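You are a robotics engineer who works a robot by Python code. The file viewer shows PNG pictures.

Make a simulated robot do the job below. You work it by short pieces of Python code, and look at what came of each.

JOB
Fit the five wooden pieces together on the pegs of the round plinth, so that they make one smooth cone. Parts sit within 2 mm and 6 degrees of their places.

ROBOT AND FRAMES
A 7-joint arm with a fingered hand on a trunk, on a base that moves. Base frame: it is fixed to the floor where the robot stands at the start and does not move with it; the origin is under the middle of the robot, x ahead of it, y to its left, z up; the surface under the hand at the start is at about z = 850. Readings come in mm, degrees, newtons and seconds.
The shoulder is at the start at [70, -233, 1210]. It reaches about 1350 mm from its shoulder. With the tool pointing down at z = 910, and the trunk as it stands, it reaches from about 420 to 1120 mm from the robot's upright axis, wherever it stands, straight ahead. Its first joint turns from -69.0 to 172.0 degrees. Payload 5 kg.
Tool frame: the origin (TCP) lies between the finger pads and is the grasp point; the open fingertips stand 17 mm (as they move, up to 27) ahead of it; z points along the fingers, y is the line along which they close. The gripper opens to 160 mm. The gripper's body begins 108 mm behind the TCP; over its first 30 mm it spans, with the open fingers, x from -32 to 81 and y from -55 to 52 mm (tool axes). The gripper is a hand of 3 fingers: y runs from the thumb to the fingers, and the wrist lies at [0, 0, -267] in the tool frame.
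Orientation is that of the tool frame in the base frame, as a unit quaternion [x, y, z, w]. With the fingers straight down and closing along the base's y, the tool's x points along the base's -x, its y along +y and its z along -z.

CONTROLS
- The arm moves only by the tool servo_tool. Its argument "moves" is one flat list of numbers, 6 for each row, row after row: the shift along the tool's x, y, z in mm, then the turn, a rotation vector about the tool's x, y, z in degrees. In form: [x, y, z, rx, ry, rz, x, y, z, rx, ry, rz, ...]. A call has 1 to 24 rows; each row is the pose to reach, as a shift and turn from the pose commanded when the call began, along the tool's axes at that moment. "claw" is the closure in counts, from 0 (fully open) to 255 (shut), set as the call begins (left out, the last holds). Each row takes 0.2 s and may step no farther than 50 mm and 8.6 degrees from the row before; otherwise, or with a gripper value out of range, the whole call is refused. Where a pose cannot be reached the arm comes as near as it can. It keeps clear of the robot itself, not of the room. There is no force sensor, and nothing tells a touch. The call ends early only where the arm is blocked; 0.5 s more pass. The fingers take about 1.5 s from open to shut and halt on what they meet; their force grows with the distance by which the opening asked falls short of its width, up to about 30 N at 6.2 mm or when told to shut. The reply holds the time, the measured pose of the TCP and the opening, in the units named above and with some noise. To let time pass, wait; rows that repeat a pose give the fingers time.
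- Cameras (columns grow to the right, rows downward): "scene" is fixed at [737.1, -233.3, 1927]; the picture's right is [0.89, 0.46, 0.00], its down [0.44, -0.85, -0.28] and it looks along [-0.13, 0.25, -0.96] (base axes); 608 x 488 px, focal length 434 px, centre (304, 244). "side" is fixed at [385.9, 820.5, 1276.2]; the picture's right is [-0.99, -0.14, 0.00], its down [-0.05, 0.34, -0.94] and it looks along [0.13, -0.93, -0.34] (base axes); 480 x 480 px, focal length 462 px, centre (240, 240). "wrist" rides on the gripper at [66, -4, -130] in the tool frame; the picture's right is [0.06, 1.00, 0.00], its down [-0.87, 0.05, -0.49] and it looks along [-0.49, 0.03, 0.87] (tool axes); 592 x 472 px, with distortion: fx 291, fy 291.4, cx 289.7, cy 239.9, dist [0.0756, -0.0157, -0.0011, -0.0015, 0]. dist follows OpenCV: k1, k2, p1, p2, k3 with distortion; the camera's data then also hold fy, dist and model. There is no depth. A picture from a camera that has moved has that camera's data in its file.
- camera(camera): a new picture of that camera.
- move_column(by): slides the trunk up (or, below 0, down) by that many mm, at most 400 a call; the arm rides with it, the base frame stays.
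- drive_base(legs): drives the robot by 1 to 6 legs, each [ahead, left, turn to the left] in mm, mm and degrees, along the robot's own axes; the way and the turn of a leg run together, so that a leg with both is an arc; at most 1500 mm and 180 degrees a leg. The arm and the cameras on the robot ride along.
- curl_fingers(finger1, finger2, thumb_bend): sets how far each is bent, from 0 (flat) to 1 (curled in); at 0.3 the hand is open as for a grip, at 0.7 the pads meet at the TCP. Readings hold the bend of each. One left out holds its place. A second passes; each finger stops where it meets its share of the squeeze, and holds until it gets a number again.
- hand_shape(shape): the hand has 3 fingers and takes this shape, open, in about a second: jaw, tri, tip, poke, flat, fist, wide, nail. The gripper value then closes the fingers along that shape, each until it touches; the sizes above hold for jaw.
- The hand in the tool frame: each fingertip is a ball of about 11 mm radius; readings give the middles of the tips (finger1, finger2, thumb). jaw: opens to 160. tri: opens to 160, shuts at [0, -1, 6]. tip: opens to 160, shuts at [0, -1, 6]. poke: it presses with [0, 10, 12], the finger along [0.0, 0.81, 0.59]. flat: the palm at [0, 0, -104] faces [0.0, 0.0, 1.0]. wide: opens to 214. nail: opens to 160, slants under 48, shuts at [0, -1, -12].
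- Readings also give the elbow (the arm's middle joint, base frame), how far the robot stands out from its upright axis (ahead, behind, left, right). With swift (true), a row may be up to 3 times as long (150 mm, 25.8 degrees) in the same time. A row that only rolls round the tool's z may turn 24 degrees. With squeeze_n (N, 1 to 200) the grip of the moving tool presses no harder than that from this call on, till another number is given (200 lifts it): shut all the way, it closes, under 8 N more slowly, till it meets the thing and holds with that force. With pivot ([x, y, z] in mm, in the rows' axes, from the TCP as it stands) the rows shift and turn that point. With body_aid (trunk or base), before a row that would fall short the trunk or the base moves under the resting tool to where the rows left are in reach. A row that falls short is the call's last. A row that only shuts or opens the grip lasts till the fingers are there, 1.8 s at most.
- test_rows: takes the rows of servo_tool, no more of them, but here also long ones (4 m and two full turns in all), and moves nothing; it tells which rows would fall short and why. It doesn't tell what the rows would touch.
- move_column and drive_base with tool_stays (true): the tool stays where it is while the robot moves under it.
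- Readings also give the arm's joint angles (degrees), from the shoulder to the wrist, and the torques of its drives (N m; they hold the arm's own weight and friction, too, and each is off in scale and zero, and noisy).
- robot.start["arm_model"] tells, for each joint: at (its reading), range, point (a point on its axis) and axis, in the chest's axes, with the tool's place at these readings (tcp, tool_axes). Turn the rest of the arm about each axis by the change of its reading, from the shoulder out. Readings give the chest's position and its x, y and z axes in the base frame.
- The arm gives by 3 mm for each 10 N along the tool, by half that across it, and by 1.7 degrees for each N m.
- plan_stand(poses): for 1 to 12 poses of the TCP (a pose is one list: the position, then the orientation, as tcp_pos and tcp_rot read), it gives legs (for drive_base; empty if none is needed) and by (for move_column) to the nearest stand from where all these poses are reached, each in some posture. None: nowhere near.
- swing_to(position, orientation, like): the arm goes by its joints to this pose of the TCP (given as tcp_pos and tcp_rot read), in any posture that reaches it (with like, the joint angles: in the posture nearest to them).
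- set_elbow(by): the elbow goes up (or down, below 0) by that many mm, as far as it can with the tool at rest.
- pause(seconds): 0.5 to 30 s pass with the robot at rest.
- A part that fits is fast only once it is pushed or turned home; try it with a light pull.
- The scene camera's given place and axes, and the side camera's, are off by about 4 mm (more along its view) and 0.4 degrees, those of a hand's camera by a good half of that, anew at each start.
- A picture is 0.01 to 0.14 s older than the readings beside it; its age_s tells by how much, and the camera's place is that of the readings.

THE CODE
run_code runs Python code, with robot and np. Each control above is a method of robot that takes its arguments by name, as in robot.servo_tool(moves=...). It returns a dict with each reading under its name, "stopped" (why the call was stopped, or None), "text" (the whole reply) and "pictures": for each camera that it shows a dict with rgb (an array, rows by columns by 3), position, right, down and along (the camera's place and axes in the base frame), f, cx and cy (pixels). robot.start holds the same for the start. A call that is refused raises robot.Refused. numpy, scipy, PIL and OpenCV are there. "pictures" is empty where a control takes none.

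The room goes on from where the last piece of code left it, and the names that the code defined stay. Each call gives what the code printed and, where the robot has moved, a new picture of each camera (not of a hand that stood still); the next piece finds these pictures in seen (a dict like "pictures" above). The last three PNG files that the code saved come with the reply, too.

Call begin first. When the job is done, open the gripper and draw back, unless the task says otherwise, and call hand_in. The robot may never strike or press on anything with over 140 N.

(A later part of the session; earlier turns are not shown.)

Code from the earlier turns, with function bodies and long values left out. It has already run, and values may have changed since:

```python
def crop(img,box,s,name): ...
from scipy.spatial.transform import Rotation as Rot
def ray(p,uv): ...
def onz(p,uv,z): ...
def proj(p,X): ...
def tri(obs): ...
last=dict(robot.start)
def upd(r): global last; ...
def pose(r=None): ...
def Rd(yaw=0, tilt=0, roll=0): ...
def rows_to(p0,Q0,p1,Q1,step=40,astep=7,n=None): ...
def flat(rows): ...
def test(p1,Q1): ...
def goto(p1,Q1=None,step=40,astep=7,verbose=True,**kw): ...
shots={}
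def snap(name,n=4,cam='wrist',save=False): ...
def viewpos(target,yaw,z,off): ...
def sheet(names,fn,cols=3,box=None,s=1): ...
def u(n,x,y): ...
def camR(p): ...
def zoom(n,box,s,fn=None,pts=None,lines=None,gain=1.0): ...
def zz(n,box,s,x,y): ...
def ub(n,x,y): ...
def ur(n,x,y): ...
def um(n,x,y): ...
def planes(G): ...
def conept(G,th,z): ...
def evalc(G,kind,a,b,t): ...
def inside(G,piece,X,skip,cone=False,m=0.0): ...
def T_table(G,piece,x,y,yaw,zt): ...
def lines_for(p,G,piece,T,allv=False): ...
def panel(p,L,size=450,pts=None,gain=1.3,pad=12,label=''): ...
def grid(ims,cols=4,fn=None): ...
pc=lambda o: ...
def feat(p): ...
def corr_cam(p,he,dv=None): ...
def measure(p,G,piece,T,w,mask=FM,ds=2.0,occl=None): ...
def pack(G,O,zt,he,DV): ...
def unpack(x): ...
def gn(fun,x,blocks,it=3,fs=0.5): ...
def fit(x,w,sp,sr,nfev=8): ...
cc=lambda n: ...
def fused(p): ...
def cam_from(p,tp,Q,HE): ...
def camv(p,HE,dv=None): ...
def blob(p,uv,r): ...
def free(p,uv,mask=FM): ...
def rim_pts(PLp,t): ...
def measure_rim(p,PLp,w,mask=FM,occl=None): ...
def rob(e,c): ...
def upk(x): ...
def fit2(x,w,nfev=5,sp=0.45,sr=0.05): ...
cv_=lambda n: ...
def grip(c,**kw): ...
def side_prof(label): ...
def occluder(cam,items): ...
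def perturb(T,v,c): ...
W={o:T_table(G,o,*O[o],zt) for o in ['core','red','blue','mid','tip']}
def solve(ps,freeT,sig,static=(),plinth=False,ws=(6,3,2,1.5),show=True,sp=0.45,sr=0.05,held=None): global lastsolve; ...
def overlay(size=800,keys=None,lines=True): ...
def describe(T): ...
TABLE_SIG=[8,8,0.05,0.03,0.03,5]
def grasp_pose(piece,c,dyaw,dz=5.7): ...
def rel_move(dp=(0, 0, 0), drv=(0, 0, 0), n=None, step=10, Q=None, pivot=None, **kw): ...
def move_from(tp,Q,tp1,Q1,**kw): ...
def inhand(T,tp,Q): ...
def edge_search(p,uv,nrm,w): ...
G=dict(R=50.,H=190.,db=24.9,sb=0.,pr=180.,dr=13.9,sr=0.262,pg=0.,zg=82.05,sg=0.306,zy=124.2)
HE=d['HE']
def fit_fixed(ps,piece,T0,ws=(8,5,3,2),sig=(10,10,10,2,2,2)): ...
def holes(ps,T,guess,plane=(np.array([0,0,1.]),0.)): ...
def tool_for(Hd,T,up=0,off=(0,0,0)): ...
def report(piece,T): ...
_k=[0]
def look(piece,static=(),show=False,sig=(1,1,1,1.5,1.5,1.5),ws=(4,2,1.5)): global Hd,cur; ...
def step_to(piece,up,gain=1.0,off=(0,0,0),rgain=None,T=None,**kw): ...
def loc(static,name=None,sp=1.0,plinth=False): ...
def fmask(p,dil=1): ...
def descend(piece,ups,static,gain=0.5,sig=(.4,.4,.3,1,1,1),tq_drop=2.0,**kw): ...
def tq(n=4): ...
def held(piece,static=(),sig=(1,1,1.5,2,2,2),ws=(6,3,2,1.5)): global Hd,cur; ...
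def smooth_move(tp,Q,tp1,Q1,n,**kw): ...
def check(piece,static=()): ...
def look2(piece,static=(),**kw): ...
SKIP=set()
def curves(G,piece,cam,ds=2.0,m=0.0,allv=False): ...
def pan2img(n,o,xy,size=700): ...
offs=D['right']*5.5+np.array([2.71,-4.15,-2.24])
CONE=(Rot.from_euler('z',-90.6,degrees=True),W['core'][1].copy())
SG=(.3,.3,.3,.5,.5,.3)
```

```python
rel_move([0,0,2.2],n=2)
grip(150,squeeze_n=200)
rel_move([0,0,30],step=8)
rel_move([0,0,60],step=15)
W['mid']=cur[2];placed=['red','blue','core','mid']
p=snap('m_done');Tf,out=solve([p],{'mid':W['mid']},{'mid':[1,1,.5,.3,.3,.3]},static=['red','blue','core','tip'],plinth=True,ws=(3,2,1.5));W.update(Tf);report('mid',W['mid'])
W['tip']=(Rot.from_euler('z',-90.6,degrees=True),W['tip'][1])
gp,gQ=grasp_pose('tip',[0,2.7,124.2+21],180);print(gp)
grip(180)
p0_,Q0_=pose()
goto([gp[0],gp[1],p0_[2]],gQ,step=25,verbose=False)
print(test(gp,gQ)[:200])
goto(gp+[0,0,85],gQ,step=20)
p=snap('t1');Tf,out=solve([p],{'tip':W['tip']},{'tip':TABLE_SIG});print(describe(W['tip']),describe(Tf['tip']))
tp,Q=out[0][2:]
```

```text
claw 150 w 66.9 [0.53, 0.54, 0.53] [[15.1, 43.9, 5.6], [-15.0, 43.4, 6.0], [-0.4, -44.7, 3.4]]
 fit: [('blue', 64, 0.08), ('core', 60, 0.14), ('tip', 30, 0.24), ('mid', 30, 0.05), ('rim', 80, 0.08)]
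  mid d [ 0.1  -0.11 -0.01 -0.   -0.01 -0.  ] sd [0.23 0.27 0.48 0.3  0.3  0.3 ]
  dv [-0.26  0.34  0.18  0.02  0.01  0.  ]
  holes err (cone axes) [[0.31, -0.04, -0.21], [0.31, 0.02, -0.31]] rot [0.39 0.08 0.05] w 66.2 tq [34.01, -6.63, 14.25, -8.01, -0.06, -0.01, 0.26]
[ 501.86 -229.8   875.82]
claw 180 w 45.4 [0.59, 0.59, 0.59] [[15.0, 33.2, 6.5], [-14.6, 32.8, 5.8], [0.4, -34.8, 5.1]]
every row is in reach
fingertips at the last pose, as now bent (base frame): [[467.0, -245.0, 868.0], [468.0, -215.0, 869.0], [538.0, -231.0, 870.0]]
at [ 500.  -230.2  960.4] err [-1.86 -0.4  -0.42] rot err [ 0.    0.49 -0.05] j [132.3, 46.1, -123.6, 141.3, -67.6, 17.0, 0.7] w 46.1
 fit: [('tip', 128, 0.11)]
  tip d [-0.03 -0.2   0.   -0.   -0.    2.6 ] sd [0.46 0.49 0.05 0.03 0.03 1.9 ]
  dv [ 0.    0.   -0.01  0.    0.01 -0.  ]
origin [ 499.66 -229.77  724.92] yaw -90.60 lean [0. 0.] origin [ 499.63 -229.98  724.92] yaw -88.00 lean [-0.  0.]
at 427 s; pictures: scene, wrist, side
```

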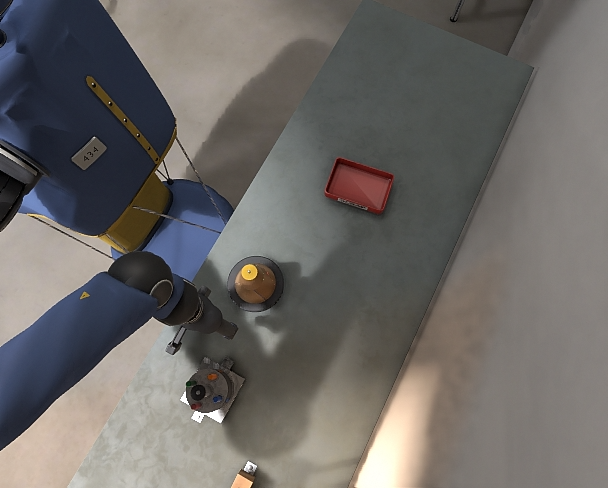

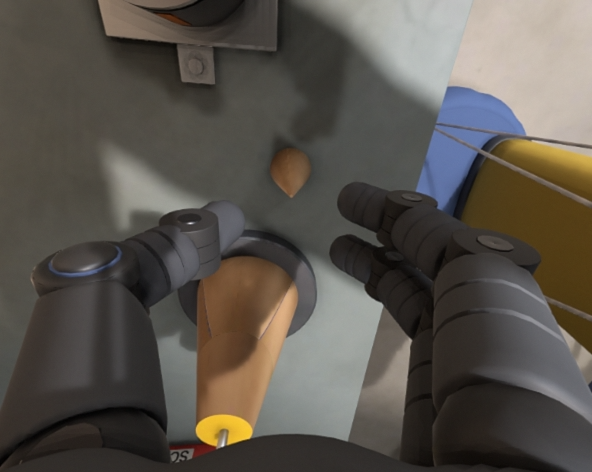

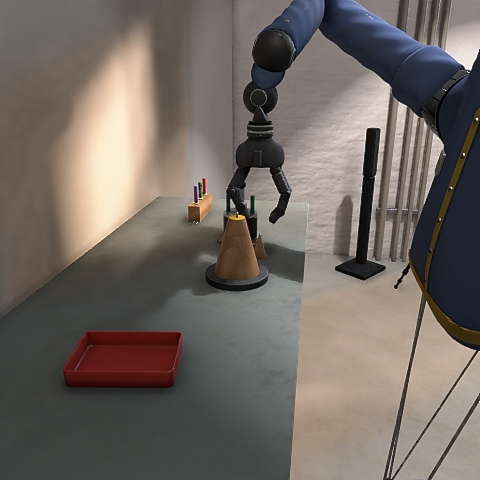

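```python
move_from(tp,Q,gp+[0,0,14],gQ,step=12)
tp,Q=loc(['tip'],'t2');print('err tool',Q.inv().apply(tp-gp),(Q*gQ.inv()).as_rotvec(degrees=True),last['joint angles'])
move_from(tp,Q,gp,gQ,step=5)
tp,Q=loc(['tip'],'t3');print('err tool',Q.inv().apply(tp-gp),(Q*gQ.inv()).as_rotvec(degrees=True),last['joint angles'])
if np.abs(Q.inv().apply(tp-gp))[:2].max()>0.6:
    move_from(tp,Q,gp,gQ);tp,Q=loc(['tip'],'t4');print('err tool',Q.inv().apply(tp-gp),(Q*gQ.inv()).as_rotvec(degrees=True))
assert np.abs(Q.inv().apply(tp-gp)).max()<1.5
Hd=inhand(W['tip'],tp,Q)
grip(255,squeeze_n=4);held('tip',sig=(1.5,1.5,.4,2,2,.01))
grip(255,squeeze_n=8);held('tip',sig=(1,1,.4,2,2,.01))
for i in range(3):
    rel_move([0,0,2]);dd=held('tip',sig=(1,1,.6,2,2,.01))
    if abs(dd[2])>1.2: break
grid(overlay(700,keys=['tip']),1)
```

```text
fit: [('tip', 119, 0.1)]
  dv [ 0.27  0.3  -0.09  0.    0.   -0.  ]
err tool [  0.53  -1.15 -12.  ] [-0.14 -0.14 -0.1 ] [124.9, 44.9, -127.1, 141.2, -65.1, 6.5, 0.6]
 fit: [('tip', 127, 0.11)]
  dv [-0.11  0.38 -0.04  0.    0.   -0.  ]
err tool [-0.13  0.15 -2.55] [-0.1  -0.14 -0.13] [122.8, 45.3, -125.8, 141.2, -66.0, 5.3, 0.7]
Traceback (most recent call last):
  File "code69", line 8, in <module>
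    assert np.abs(Q.inv().apply(tp-gp)).max()<1.5
           ^^^^^^^^^^^^^^^^^^^^^^^^^^^^^^^^^^^^^^
AssertionError
at 430 s; pictures: scene, wrist, side
```

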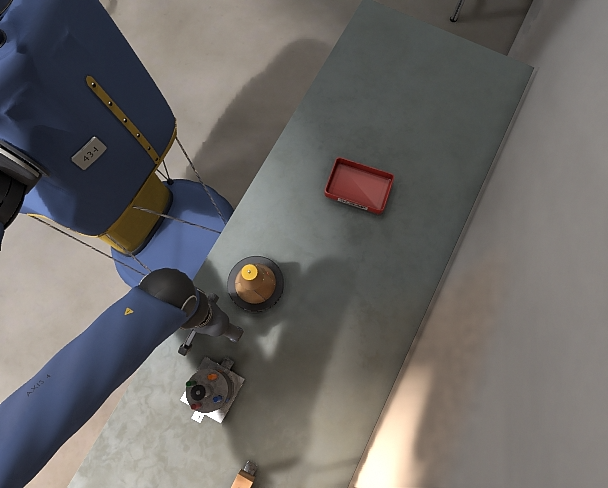

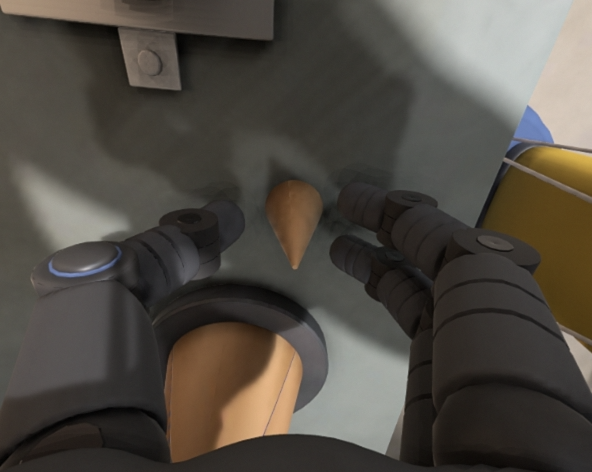

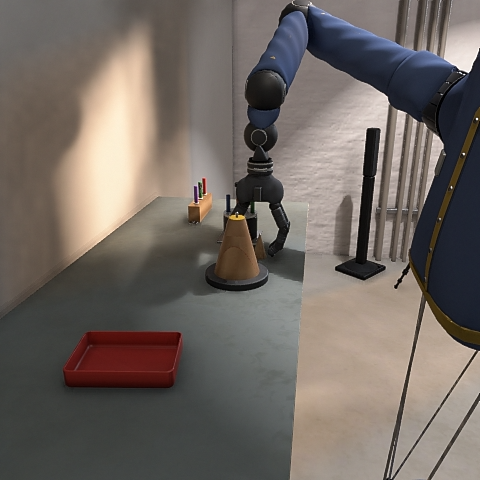

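```python
print(last['text']);print(shots['t2']['j'],shots['t2']['tcp'],shots['t3']['tcp'])
print(test(gp-[0,0,2],gQ))
```

```text
t: 430.1
tcp_pos: [502.1, -229.4, 878.5]
tcp_rot: [-0.703, 0.711, -0.002, 0.0]
grip_width: 46.1
shape: jaw
bend: [0.58, 0.58, 0.59]
fingertips: [[15.4, 33.9, 6.8], [-14.5, 33.9, 6.3], [-0.2, -36.2, 5.0]]
joint angles: [122.8, 45.3, -125.8, 141.2, -66.0, 5.3, 0.7]
joint torques: [33.89, -9.79, 13.21, -1.76, -0.03, 0.04, 0.27]
elbow: [432.3, -610.9, 1412.8]
trunk travel left (down, up): [-595.0, 345.0]
robot x, y, heading: [2.1, 2.6, 0.1]
stands out: [586.0, 280.0, 280.0, 713.0]
chest position: [3.6, -5.4, 1203.9]
chest axes: [[1.0, 0.0, -0.0036], [0.0, 1.0, 0.0042], [0.0036, -0.0042, 1.0]]
[124.9, 44.9, -127.1, 141.2, -65.1, 6.5, 0.6] [ 503.  -230.   887.8] [ 502.1 -229.4  878.5]
every row is in reach
fingertips at the last pose, as now bent (base frame): [[468.0, -245.0, 865.0], [468.0, -215.0, 867.0], [538.0, -230.0, 868.0]]
at 430 s; pictures: scene, wrist, side
```

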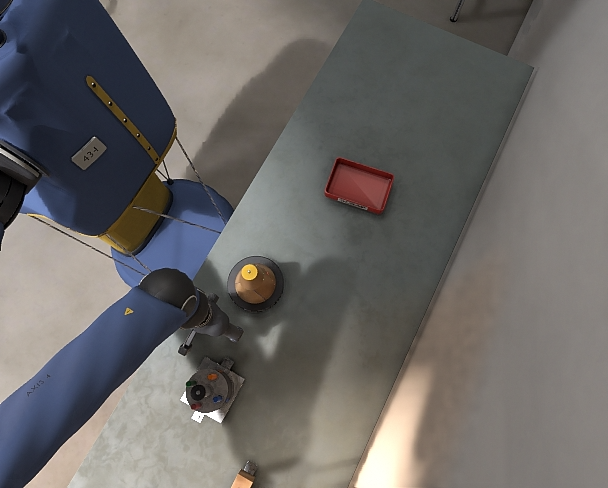

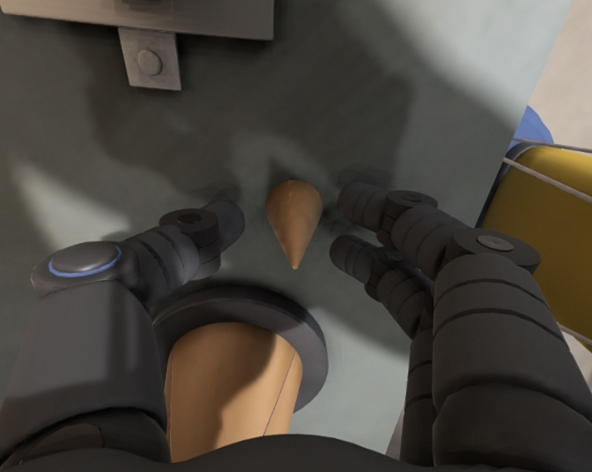

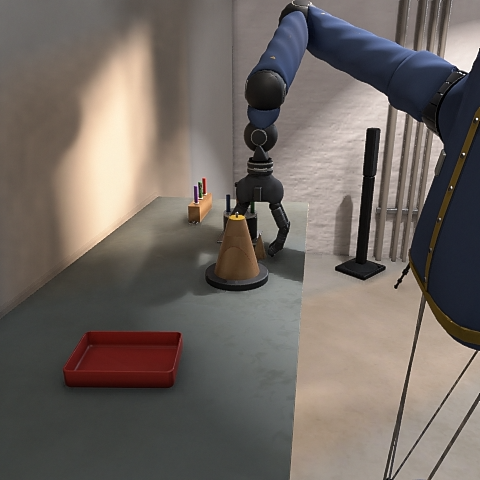

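```python
move_from(tp,Q,gp-[0,0,0.7],gQ,step=2)
tp,Q=loc(['tip'],'t4');print('err tool',Q.inv().apply(tp-gp),(Q*gQ.inv()).as_rotvec(degrees=True),last['joint torques'])
if np.abs(Q.inv().apply(tp-gp))[:2].max()>0.7:
    move_from(tp,Q,gp,gQ);tp,Q=loc(['tip'],'t5');print('err tool',Q.inv().apply(tp-gp),(Q*gQ.inv()).as_rotvec(degrees=True))
assert np.abs(Q.inv().apply(tp-gp)).max()<2
Hd=inhand(W['tip'],tp,Q)
grip(255,squeeze_n=4);held('tip',sig=(1.5,1.5,.4,2,2,.01))
grip(255,squeeze_n=8);held('tip',sig=(1,1,.4,2,2,.01))
for i in range(3):
    rel_move([0,0,2]);dd=held('tip',sig=(1,1,.6,2,2,.01))
    if abs(dd[2])>1.2: break
grid(overlay(700,keys=['tip']),1)
```

```text
fit: [('tip', 121, 0.09)]
  dv [-0.07 -0.52  0.13  0.    0.01  0.  ]
err tool [-0.23  0.08  1.62] [-0.14 -0.15 -0.08] [33.6, -10.16, 13.42, -0.83, -0.05, 0.04, 0.29]
claw 255 w 14.5 [0.66, 0.66, 0.67] [[14.7, 18.8, 7.1], [-15.5, 19.4, 7.0], [0.7, -20.1, 5.2]]
 slip [-0.25  1.05  0.17] [ 0.33 -0.67  0.  ] n 65 w 15.1 tcp z 874.27 origin [ 499.53 -227.47  724.83] yaw -90.59 lean [-0.34 -0.66]
claw 255 w 14.1 [0.66, 0.66, 0.67] [[14.7, 18.8, 7.1], [-14.8, 19.0, 6.3], [0.5, -18.9, 5.1]]
 slip [0.   0.36 0.03] [ 0.63 -1.16  0.  ] n 70 w 14.2 tcp z 874.26 origin [ 500.69 -224.71  724.87] yaw -90.57 lean [-0.98 -1.81]
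 slip [-0.05  0.05  0.16] [ 0.8  -0.88  0.  ] n 63 w 14.0 tcp z 877.31 origin [ 502.15 -223.63  727.9 ] yaw -90.58 lean [-1.78 -2.73]
 slip [ 0.01 -0.03 -0.01] [ 0.05 -0.01  0.  ] n 62 w 14.0 tcp z 879.08 origin [ 502.02 -222.85  729.68] yaw -90.52 lean [-1.83 -2.75]
 slip [ 0.02  0.01 -0.06] [-0.01  0.01  0.  ] n 58 w 13.9 tcp z 879.14 origin [ 503.84 -223.71  729.79] yaw -90.50 lean [-1.87 -2.66]
at 438 s; pictures: scene, wrist, side, g28.png
```

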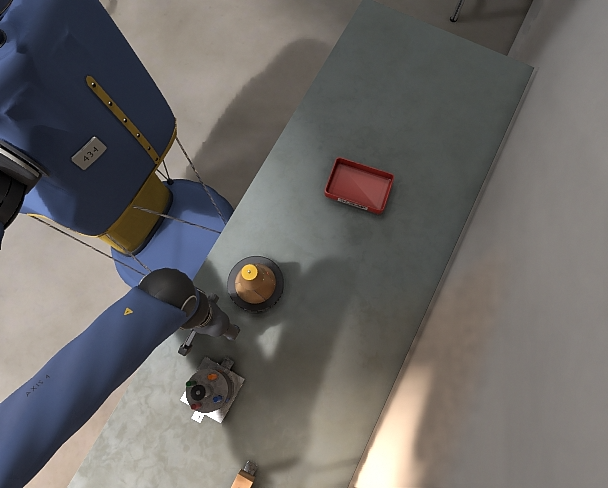

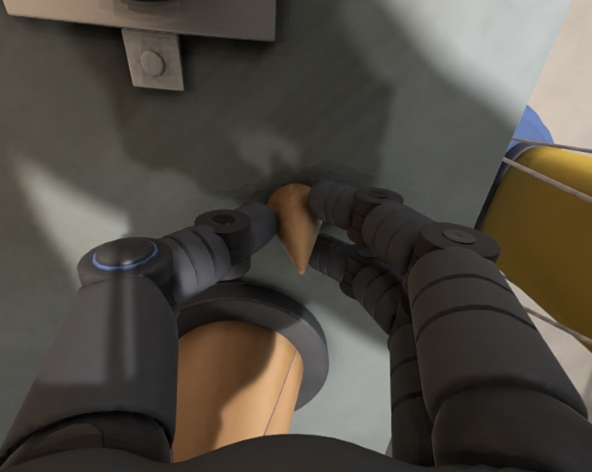

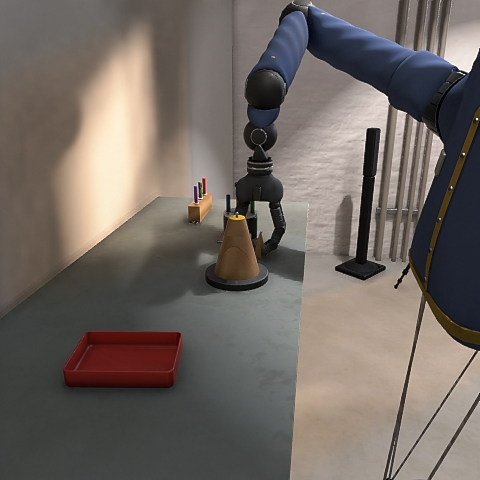

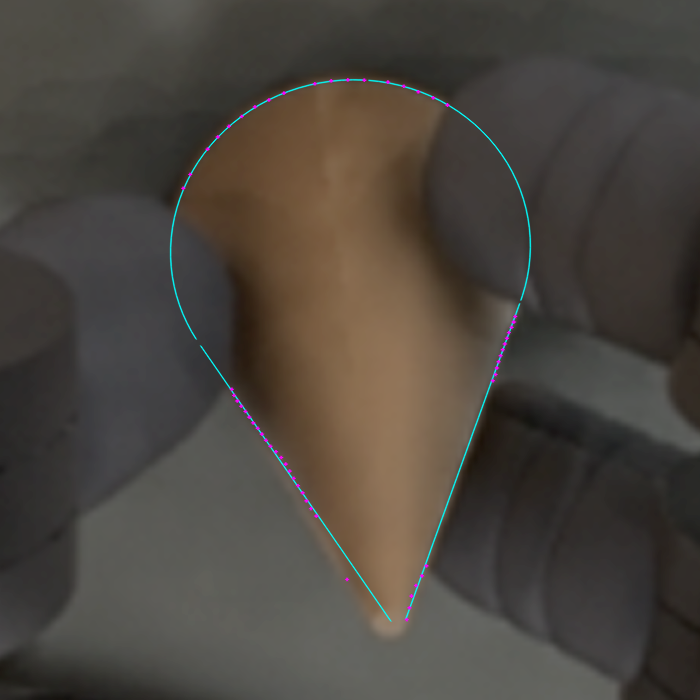

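```python
Wtip=W.pop('tip');W0=last['grip_width']
tp,Q=cur[:2]
smooth_move(tp,Q,tp+[0,0,100],Q,12);held('tip',sig=(1,1,.4,2,2,.01))
assert last['grip_width']>W0-1.5
tp,Q=cur[:2]
smooth_move(tp,Q,np.array([505,-225,1090]),Q,10)
goto([540,0,1100],Rd(90),step=20,verbose=False)
goto([520,400,1130],Rd(90),step=20)
held('tip',sig=(1,1,.4,2,2,.01))
ps1=snap('ts1',6,'side');c1=cur;k1=f'k{_k[0]}'
a=overlay(600,keys=['tip'])[0]
goto([520,400,1130],Rd(10),step=20,astep=5)
held('tip',sig=(1,1,.4,2,2,.01))
ps2=snap('ts2',6,'side');c2=cur;k2=f'k{_k[0]}'
b=overlay(600,keys=['tip'])[0]
Ct=camv(shots['t3'],HE)
grid([a,b,panel(Ct,lines_for(Ct,G,'tip',Wtip),600)]+[panel(ps,lines_for(ps,G,'tip',(c[2][0],c[2][1]+offs)),600,gain=1.6) for ps,c in ((ps1,c1),(ps2,c2))],3)
```

```text
slip [-0.22 -0.11  0.14] [-0.16  1.3   0.  ] n 66 w 13.9 tcp z 979.64 origin [ 503.61 -225.18  830.03] yaw -90.55 lean [-1.69 -1.46]
at [ 519.2  397.7 1132.3] err [-0.8 -2.3  2.3] rot err [ 0.32 -0.    0.24] j [134.4, -16.3, -99.8, 88.4, -66.0, 42.5, 20.1] w 14.6
 slip [-0.04 -0.3   0.04] [0.43 0.39 0.  ] n 70 w 14.6 tcp z 1132.38 origin [520.88 401.67 982.77] yaw -89.56 lean [-1.91 -1.44]
at [ 521.2  401.8 1129.6] err [ 1.2  1.8 -0.4] rot err [-0.34 -0.03 -0.24] j [132.7, -17.0, -98.4, 86.8, -69.5, 41.5, 98.6] w 14.6
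 slip [-0.03  0.07  0.01] [-0.02  0.12  0.  ] n 71 w 14.5 tcp z 1128.63 origin [524.25 400.75 978.99] yaw -169.97 lean [-1.38  1.98]
at 456 s; pictures: scene, wrist, side, g29.png
```

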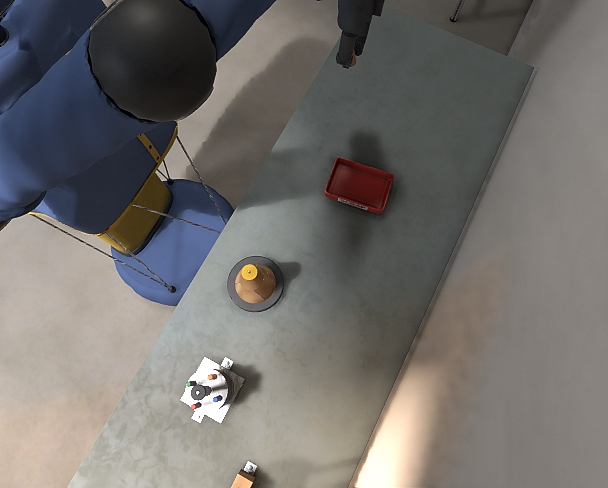

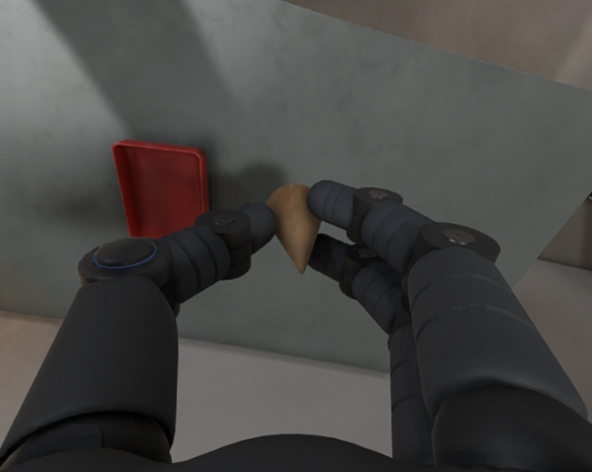

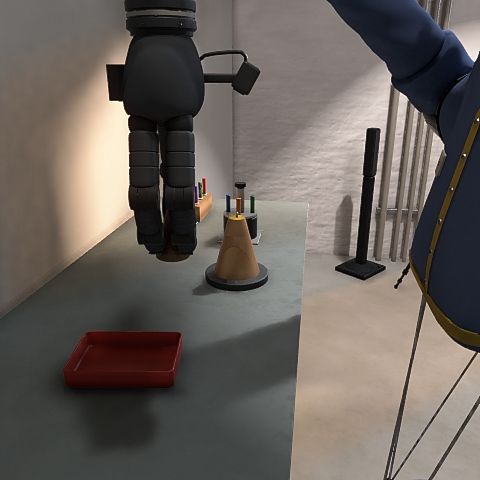

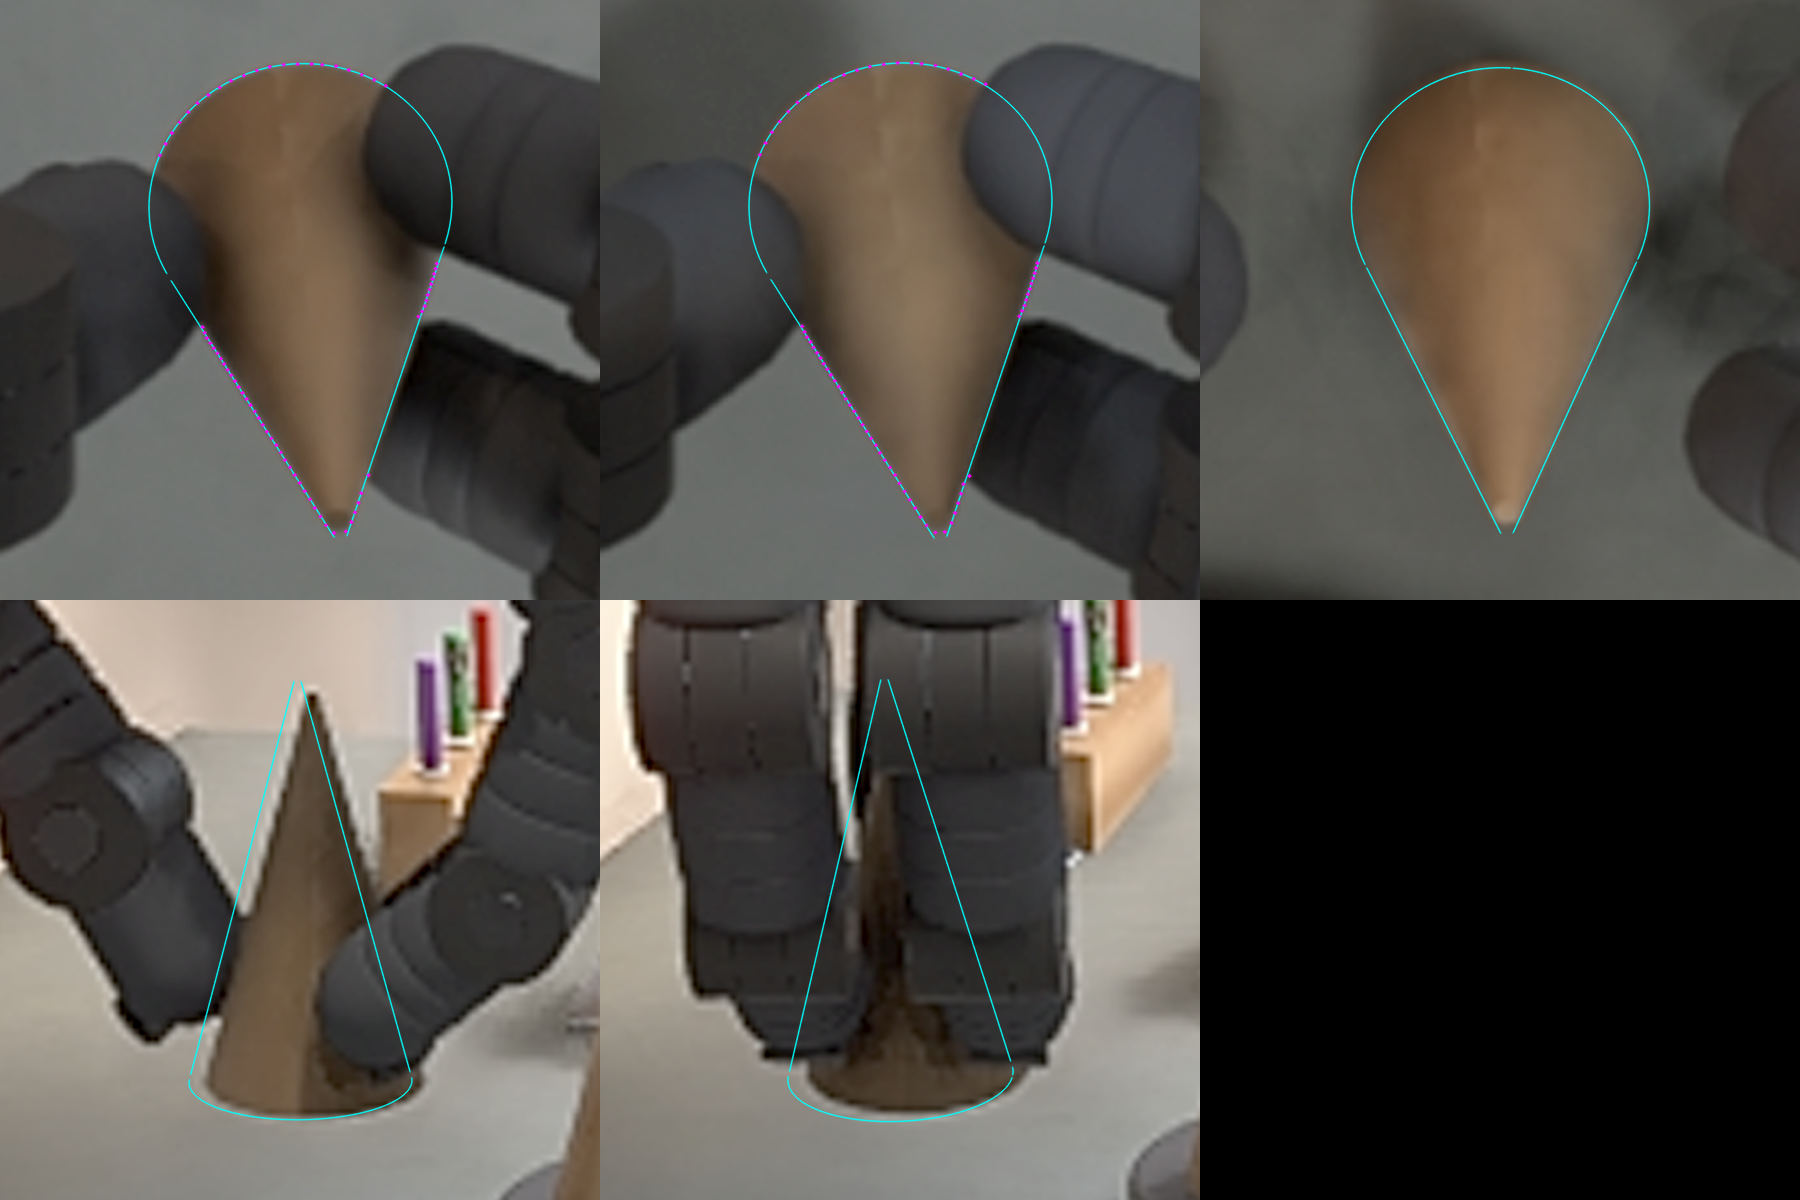

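```python
goto([530,300,1130],Rd(88),step=20,astep=5,verbose=False);held('tip',sig=(.5,.5,.3,1,1,.01))
tp1,Q1=tool_for(Hd,CONE,85)
goto(tp1,Q1,step=20,astep=4);held('tip',sig=(.5,.5,.3,1,1,.01))
assert last['grip_width']>W0-1.5
na=f'k{_k[0]}'
tp,Q=cur[:2];tp1,Q1=tool_for(Hd,CONE,50,(-10,0,0))
smooth_move(tp,Q,tp1,Q1,8)
nb='tp_b';snap(nb)
Tf,out=solve([shots[na],shots[nb]],{'tip':Hd,'mid':W['mid']},{'tip':[.5,.5,.3,1,1,.01],'mid':[1,1,.3,.3,.3,.05]},static=['blue','core'],plinth=True,held='tip',ws=(3,2,1.5))
Tm=Tf['mid'];print('peg base in cone axes',CONE[0].inv().apply(Tm[0].apply([0,0,124.2])+Tm[1]-CONE[1]))
report('tip',out[1][1]['tip'])
grid(overlay(800,keys=['core','blue','mid','tip']),2)
```

```text
slip [ 0.01 -0.05  0.05] [ 0.04 -0.12 -0.  ] n 70 w 14.5 tcp z 1129.33 origin [530.77 302.29 979.65] yaw -92.09 lean [-1.9  -1.11]
at [ 541.1  -99.  1099.7] err [ 1.64  2.35 -0.51] rot err [-0.16 -0.33 -0.08] j [146.3, 27.6, -123.7, 129.5, -57.3, 37.0, 7.7] w 14.1
 slip [0.04 0.08 0.01] [0.6  0.48 0.  ] n 70 w 14.1 tcp z 1099.57 origin [ 538.89 -101.95  949.88] yaw -90.59 lean [-0.8   0.58]
 fit: [('blue', 57, 0.13), ('core', 54, 0.29), ('tip', 69, 0.06), ('mid', 45, 0.17), ('rim', 78, 0.12), ('blue', 59, 0.11), ('core', 67, 0.22), ('tip', 67, 0.05), ('mid', 63, 0.11), ('rim', 92, 0.13)]
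  tip d [-0.03 -0.01  0.06  0.06  0.09  0.  ] sd [0.14 0.07 0.26 0.15 0.27 0.01]
  mid d [-0.19 -0.33 -0.06 -0.18  0.05 -0.  ] sd [0.15 0.19 0.29 0.27 0.25 0.05]
  dv [ 0.53  0.17  0.64 -0.01 -0.02  0.  ]
peg base in cone axes [  0.63  -0.46 123.88]
  holes err (cone axes) [[-10.0, 1.21, 49.62]] rot [-0.16  0.03  0.28] w 14.1 tq [32.7, -5.87, 12.44, -9.13, -0.08, 0.15, 0.26]
at 469 s; pictures: scene, wrist, side, g30.png
```

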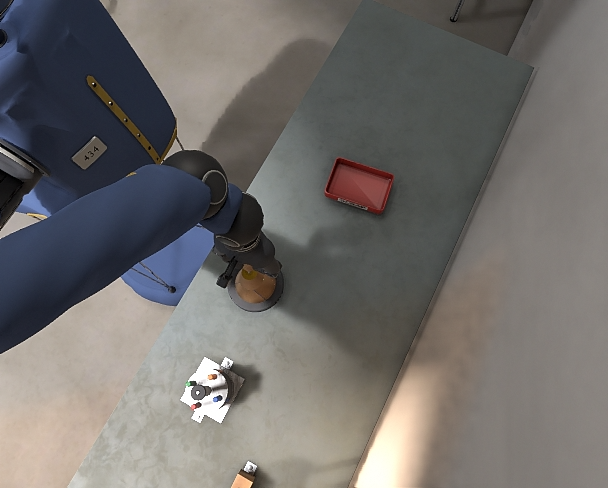

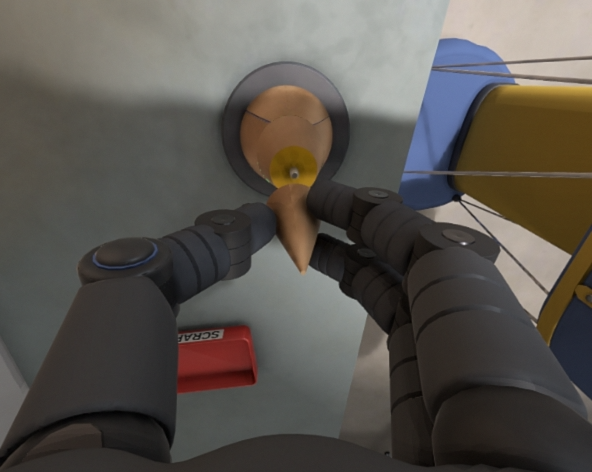

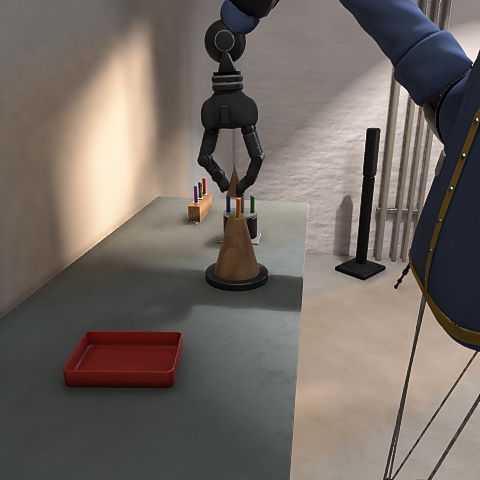

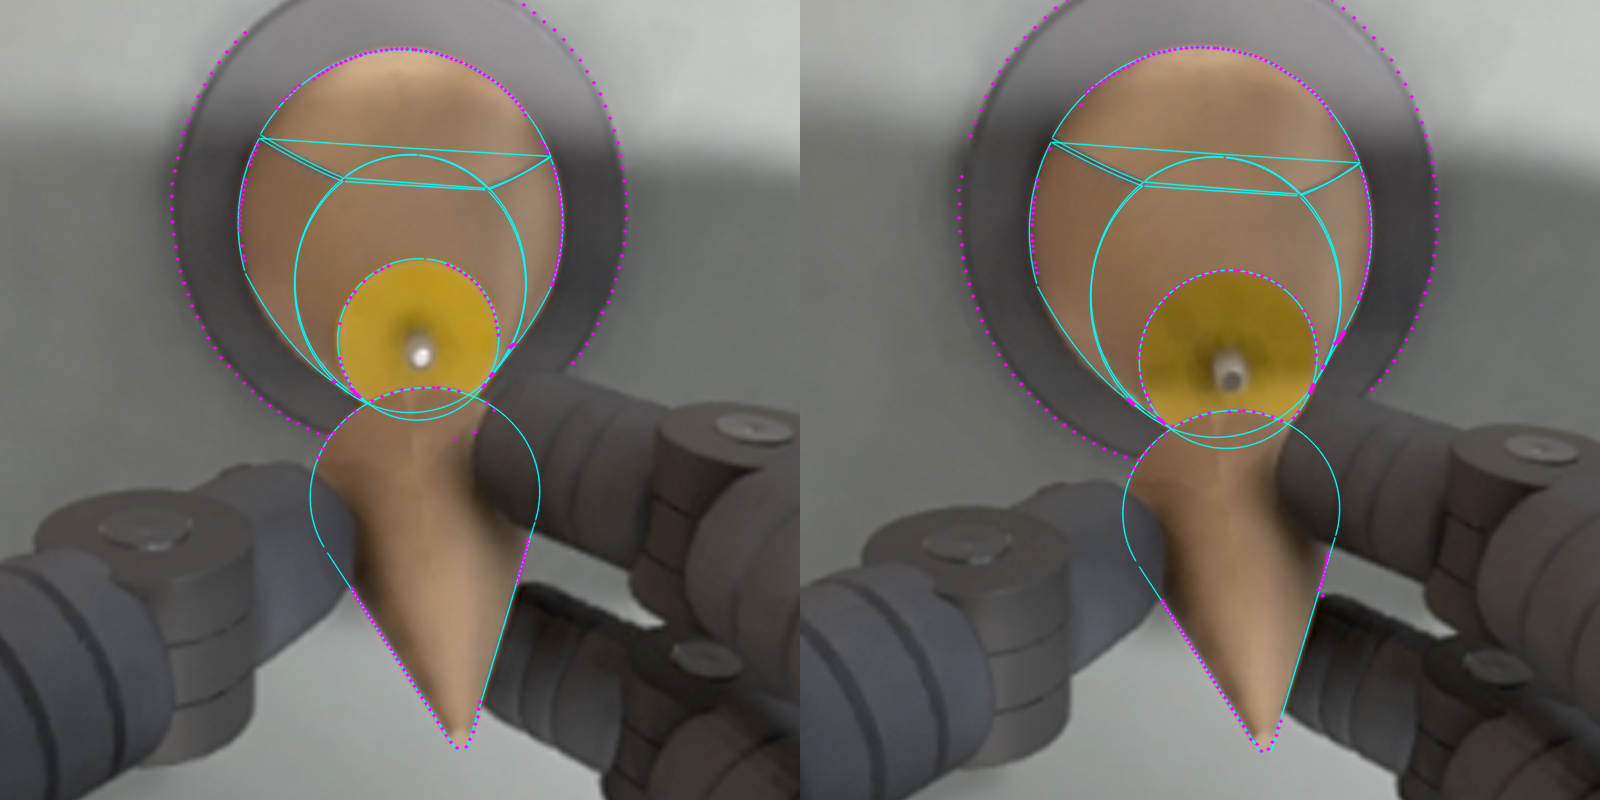

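```python
W['mid']=Tm;Hd=Tf['tip'];cur=(out[1][2],out[1][3],out[1][1]['tip'])
placed=['blue','core','mid']
OFF=(0.55,-0.45,-0.3);SG=(.3,.3,.2,.5,.5,.01)
for up,g_ in ((30,1),(18,.9),(13.5,.7),(12,.5)):
    step_to('tip',up,gain=g_,off=OFF);e,rv=look2('tip',sig=SG,ws=(3,2,1.5))
grid(overlay(800,keys=['mid','tip']),1)
```

```text
cmd [ 10.55  -1.66 -19.92] [ 0.16 -0.03 -0.28]
  in-hand change [ 0.01 -0.02  0.03] [0.02 0.   0.  ]
  holes err (cone axes) [[-0.3, 0.57, 30.49]] rot [ 0.13  0.31 -0.14] w 14.1 tq [32.73, -6.16, 12.02, -8.3, -0.09, 0.09, 0.2]
cmd [  0.76  -0.92 -12.79] [-0.11 -0.28  0.13]
  in-hand change [-0.    0.02  0.04] [-0.04 -0.05 -0.  ]
  holes err (cone axes) [[0.65, -1.71, 17.02]] rot [-0.1  -0.33 -0.03] w 14.1 tq [34.11, -5.11, 12.95, -7.82, -0.03, 0.15, 0.15]
cmd [-0.07  0.88 -3.82] [0.07 0.23 0.02]
  in-hand change [-0.01 -0.    0.04] [-0.02 -0.02 -0.  ]
  holes err (cone axes) [[0.86, -0.38, 13.18]] rot [-0.01 -0.08  0.19] w 14.1 tq [34.52, -5.34, 12.6, -7.8, -0.15, 0.13, 0.27]
cmd [-0.16 -0.04 -1.48] [ 0.    0.04 -0.09]
  in-hand change [-0.01  0.    0.03] [-0.01  0.    0.  ]
  holes err (cone axes) [[0.27, -0.25, 11.94]] rot [ 0.02 -0.02  0.21] w 14.1 tq [33.77, -5.12, 12.61, -7.69, 0.01, 0.12, 0.23]
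at 475 s; pictures: scene, wrist, side, g31.png
```

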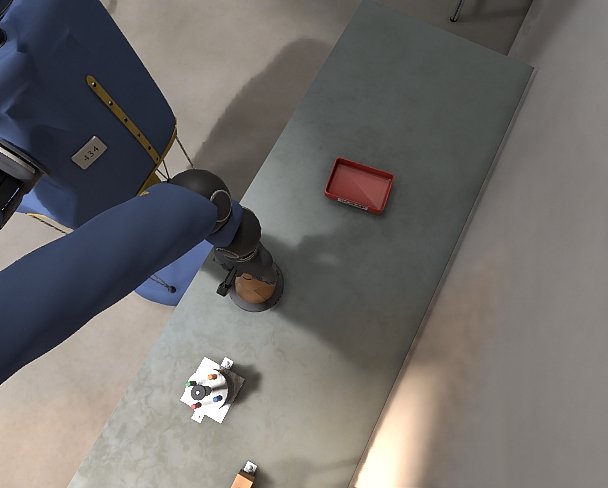

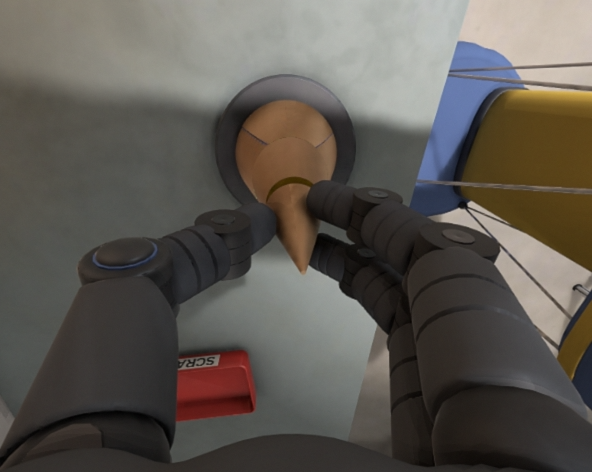

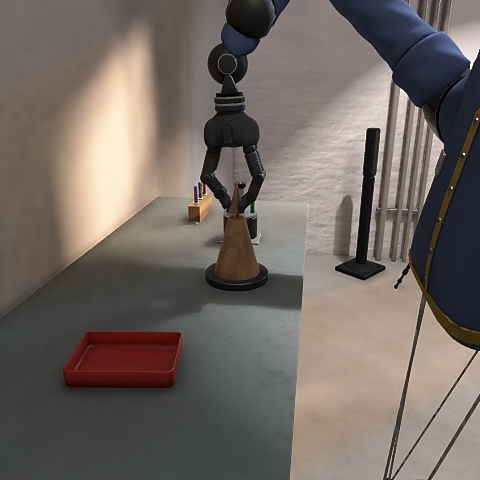

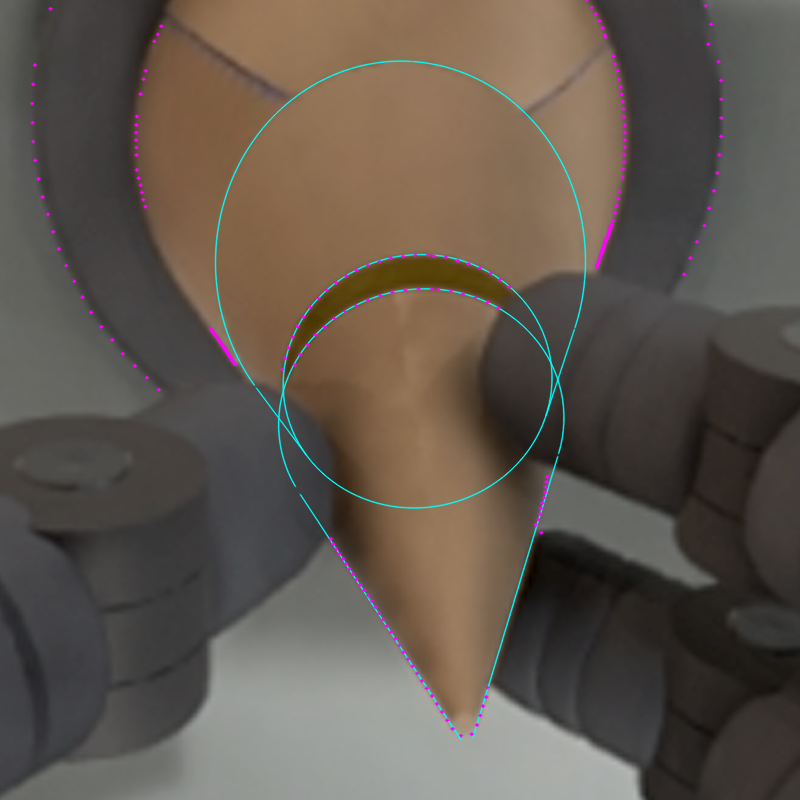

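```python
ok=descend('tip',(10,8,6.5),[],gain=0.4,sig=(.3,.3,.2,.7,.7,.01),tq_drop=2.2,off=OFF)
```

```text
cmd [ 0.11 -0.08 -2.24] [-0.01  0.01 -0.08]
  in-hand change [-0.07 -0.1   0.05] [-0.32 -0.42 -0.  ]
  holes err (cone axes) [[0.8, -0.3, 9.74]] rot [-0.34  0.41  0.23] w 14.3 tq [33.34, -5.92, 12.23, -7.43, -0.06, 0.14, 0.22]
cmd [-0.1  -0.06 -2.04] [ 0.13 -0.17 -0.09]
  in-hand change [-0.01  0.01  0.03] [-0.08 -0.04 -0.  ]
  holes err (cone axes) [[0.01, -0.27, 7.19]] rot [-0.35  0.4   0.22] w 14.3 tq [33.66, -4.89, 12.27, -7.89, -0.03, 0.16, 0.25]
cmd [ 0.22 -0.07 -0.99] [ 0.14 -0.16 -0.09]
  in-hand change [-0.02 -0.01  0.04] [ 0.05 -0.09 -0.  ]
  holes err (cone axes) [[1.01, -0.27, 7.3]] rot [-0.15  0.13 -0.29] w 14.5 tq [34.09, -5.93, 12.37, -7.74, -0.06, 0.15, 0.32]
at 478 s; pictures: scene, wrist, side
```

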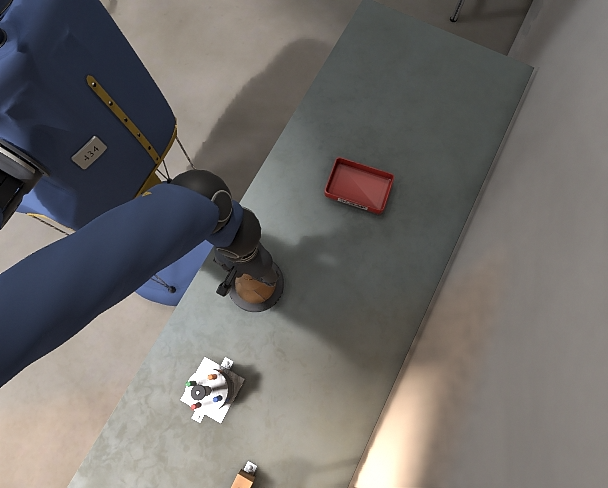

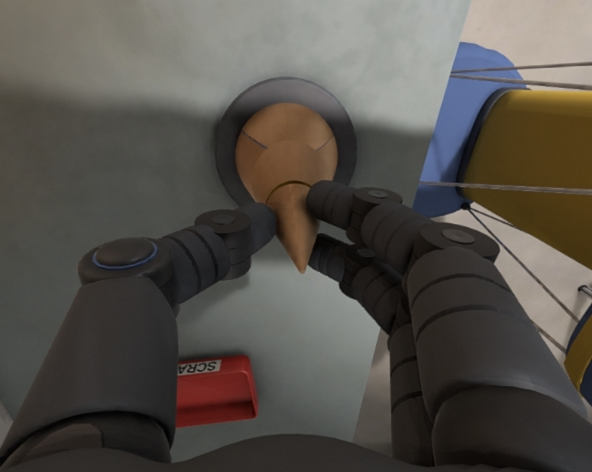

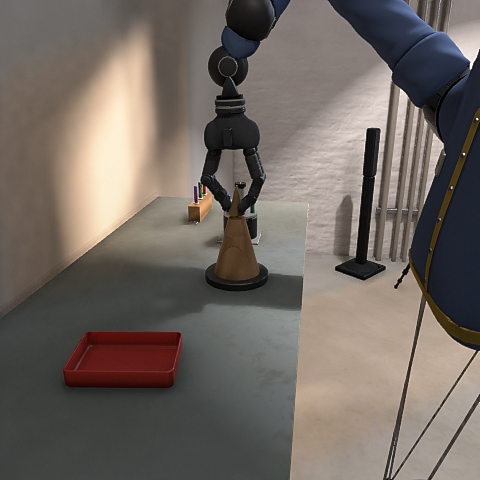

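```python
SKIP.update({('mid','yel'),('tip','yel')})
ok=descend('tip',(5,3,1,-0.5,-1.2),[],gain=0.2,sig=(.2,.2,.1,.3,.3,.01),tq_drop=2.0,off=OFF)
grid([zoom(f'k{_k[0]}',(225,90,365,290),5,gain=1.3)],1)
```

```text
cmd [-0.09 -0.04 -2.6 ] [ 0.03 -0.03  0.06]
  in-hand change [0.16 0.02 0.03] [ 0.14 -0.12 -0.  ]
  holes err (cone axes) [[0.72, -0.41, 3.86]] rot [ 0.01  0.26 -0.31] w 13.9 tq [34.32, -4.78, 11.86, -6.74, -0.18, 0.11, 0.22]
cmd [-0.03 -0.01 -1.16] [-0.   -0.05  0.06]
  in-hand change [ 0.07 -0.02  0.01] [ 0.07 -0.04  0.  ]
  holes err (cone axes) [[1.14, 0.28, 2.4]] rot [ 0.04  0.22 -0.33] w 14.0 tq [33.45, -4.56, 12.45, -7.21, -0.06, 0.14, 0.27]
cmd [-0.12 -0.15 -1.7 ] [-0.01 -0.04  0.07]
  in-hand change [ 0.04 -0.03  0.01] [ 0.06 -0.02  0.  ]
  holes err (cone axes) [[1.03, -0.27, 1.17]] rot [ 0.04  0.28 -0.26] w 14.0 tq [34.11, -4.47, 12.48, -7.53, -0.12, 0.19, 0.22]
cmd [-0.1  -0.04 -1.97] [-0.01 -0.06  0.05]
  in-hand change [ 0.03 -0.02  0.01] [0.05 0.01 0.  ]
  holes err (cone axes) [[1.1, -0.35, -0.1]] rot [ 0.17  0.29 -0.31] w 14.0 tq [33.36, -5.37, 12.25, -7.58, -0.15, 0.29, 0.12]
cmd [-0.11 -0.02 -1.4 ] [-0.03 -0.06  0.06]
  in-hand change [-0.1  -0.03 -0.02] [0.01 0.19 0.  ]
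  holes err (cone axes) [[0.54, -0.34, -0.49]] rot [0.15 0.18 0.22] w 13.7 tq [34.15, -5.39, 11.63, -6.96, 0.1, -0.09, 0.2]
at 483 s; pictures: scene, wrist, side, g32.png
```

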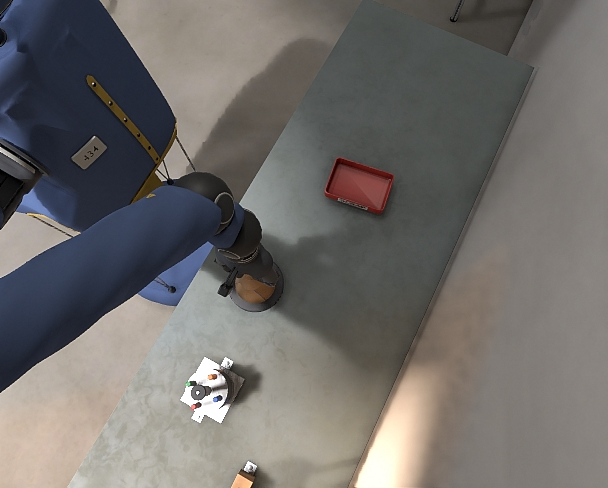

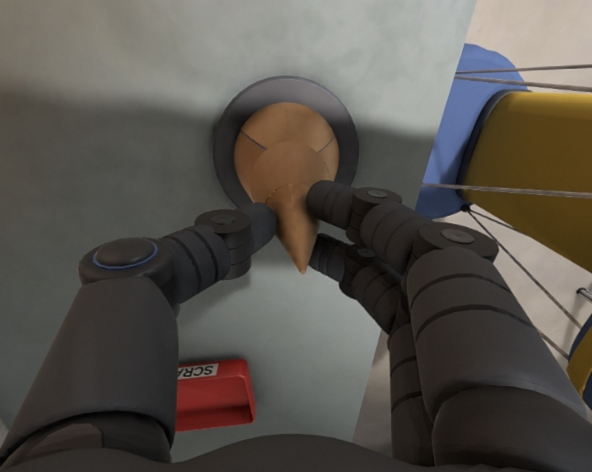

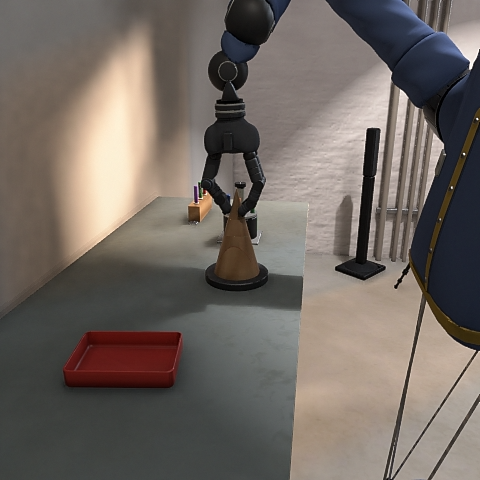

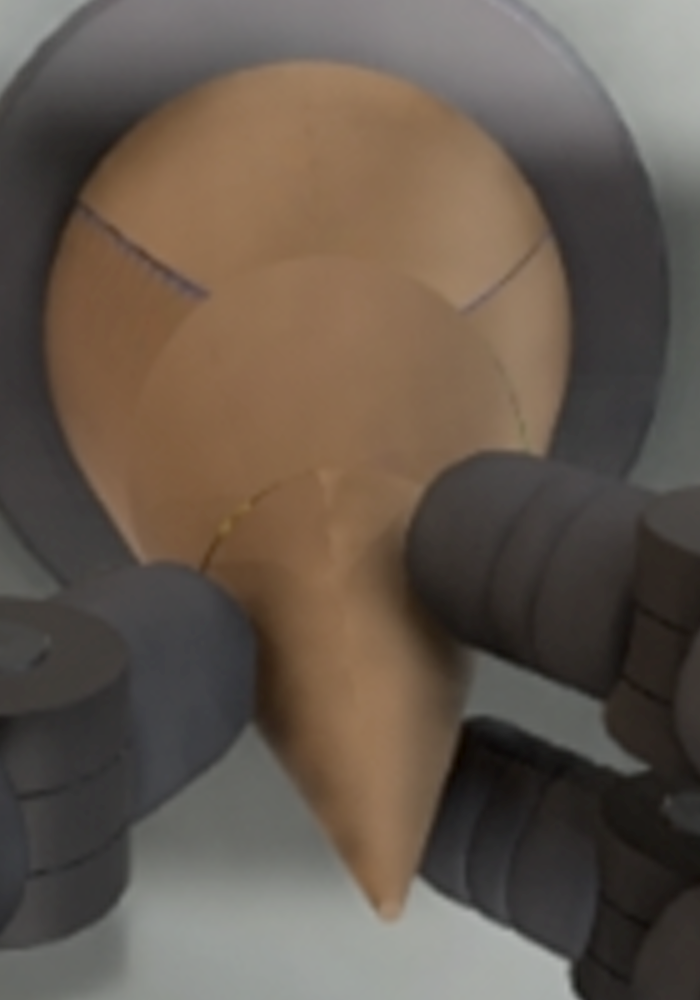

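```python
rel_move([0,0,-1.5]);e,rv=look('tip',sig=(.2,.2,.1,.3,.3,.01),ws=(3,2,1.5))
rel_move([0,0,1.8])
grip(190,squeeze_n=200)
grip(100)
rel_move([0,0,40],step=10)
rel_move([0,0,60],step=15)
grip(0)
print(last['tcp_pos'])
```

```text
in-hand change [-0.12 -0.07 -0.02] [-0.01  0.21  0.  ]
  holes err (cone axes) [[0.29, -0.52, -0.78]] rot [ 0.17 -0.03  0.23] w 13.7 tq [31.63, -5.84, 10.74, -5.81, 0.35, 0.24, 0.31]
claw 190 w 39.2 [0.6, 0.6, 0.6] [[15.1, 30.8, 6.8], [-14.5, 29.9, 7.6], [0.0, -32.3, 4.7]]
claw 100 w 96.6 [0.46, 0.46, 0.47] [[15.0, 59.7, 6.5], [-14.3, 59.0, 7.5], [0.0, -59.9, 5.4]]
claw 0 w 159.5 [0.3, 0.3, 0.3] [[14.6, 91.6, 6.2], [-14.5, 90.9, 6.1], [0.0, -91.3, 5.2]]
[538.3, -101.2, 1112.7]
at 490 s; pictures: scene, wrist, side
```

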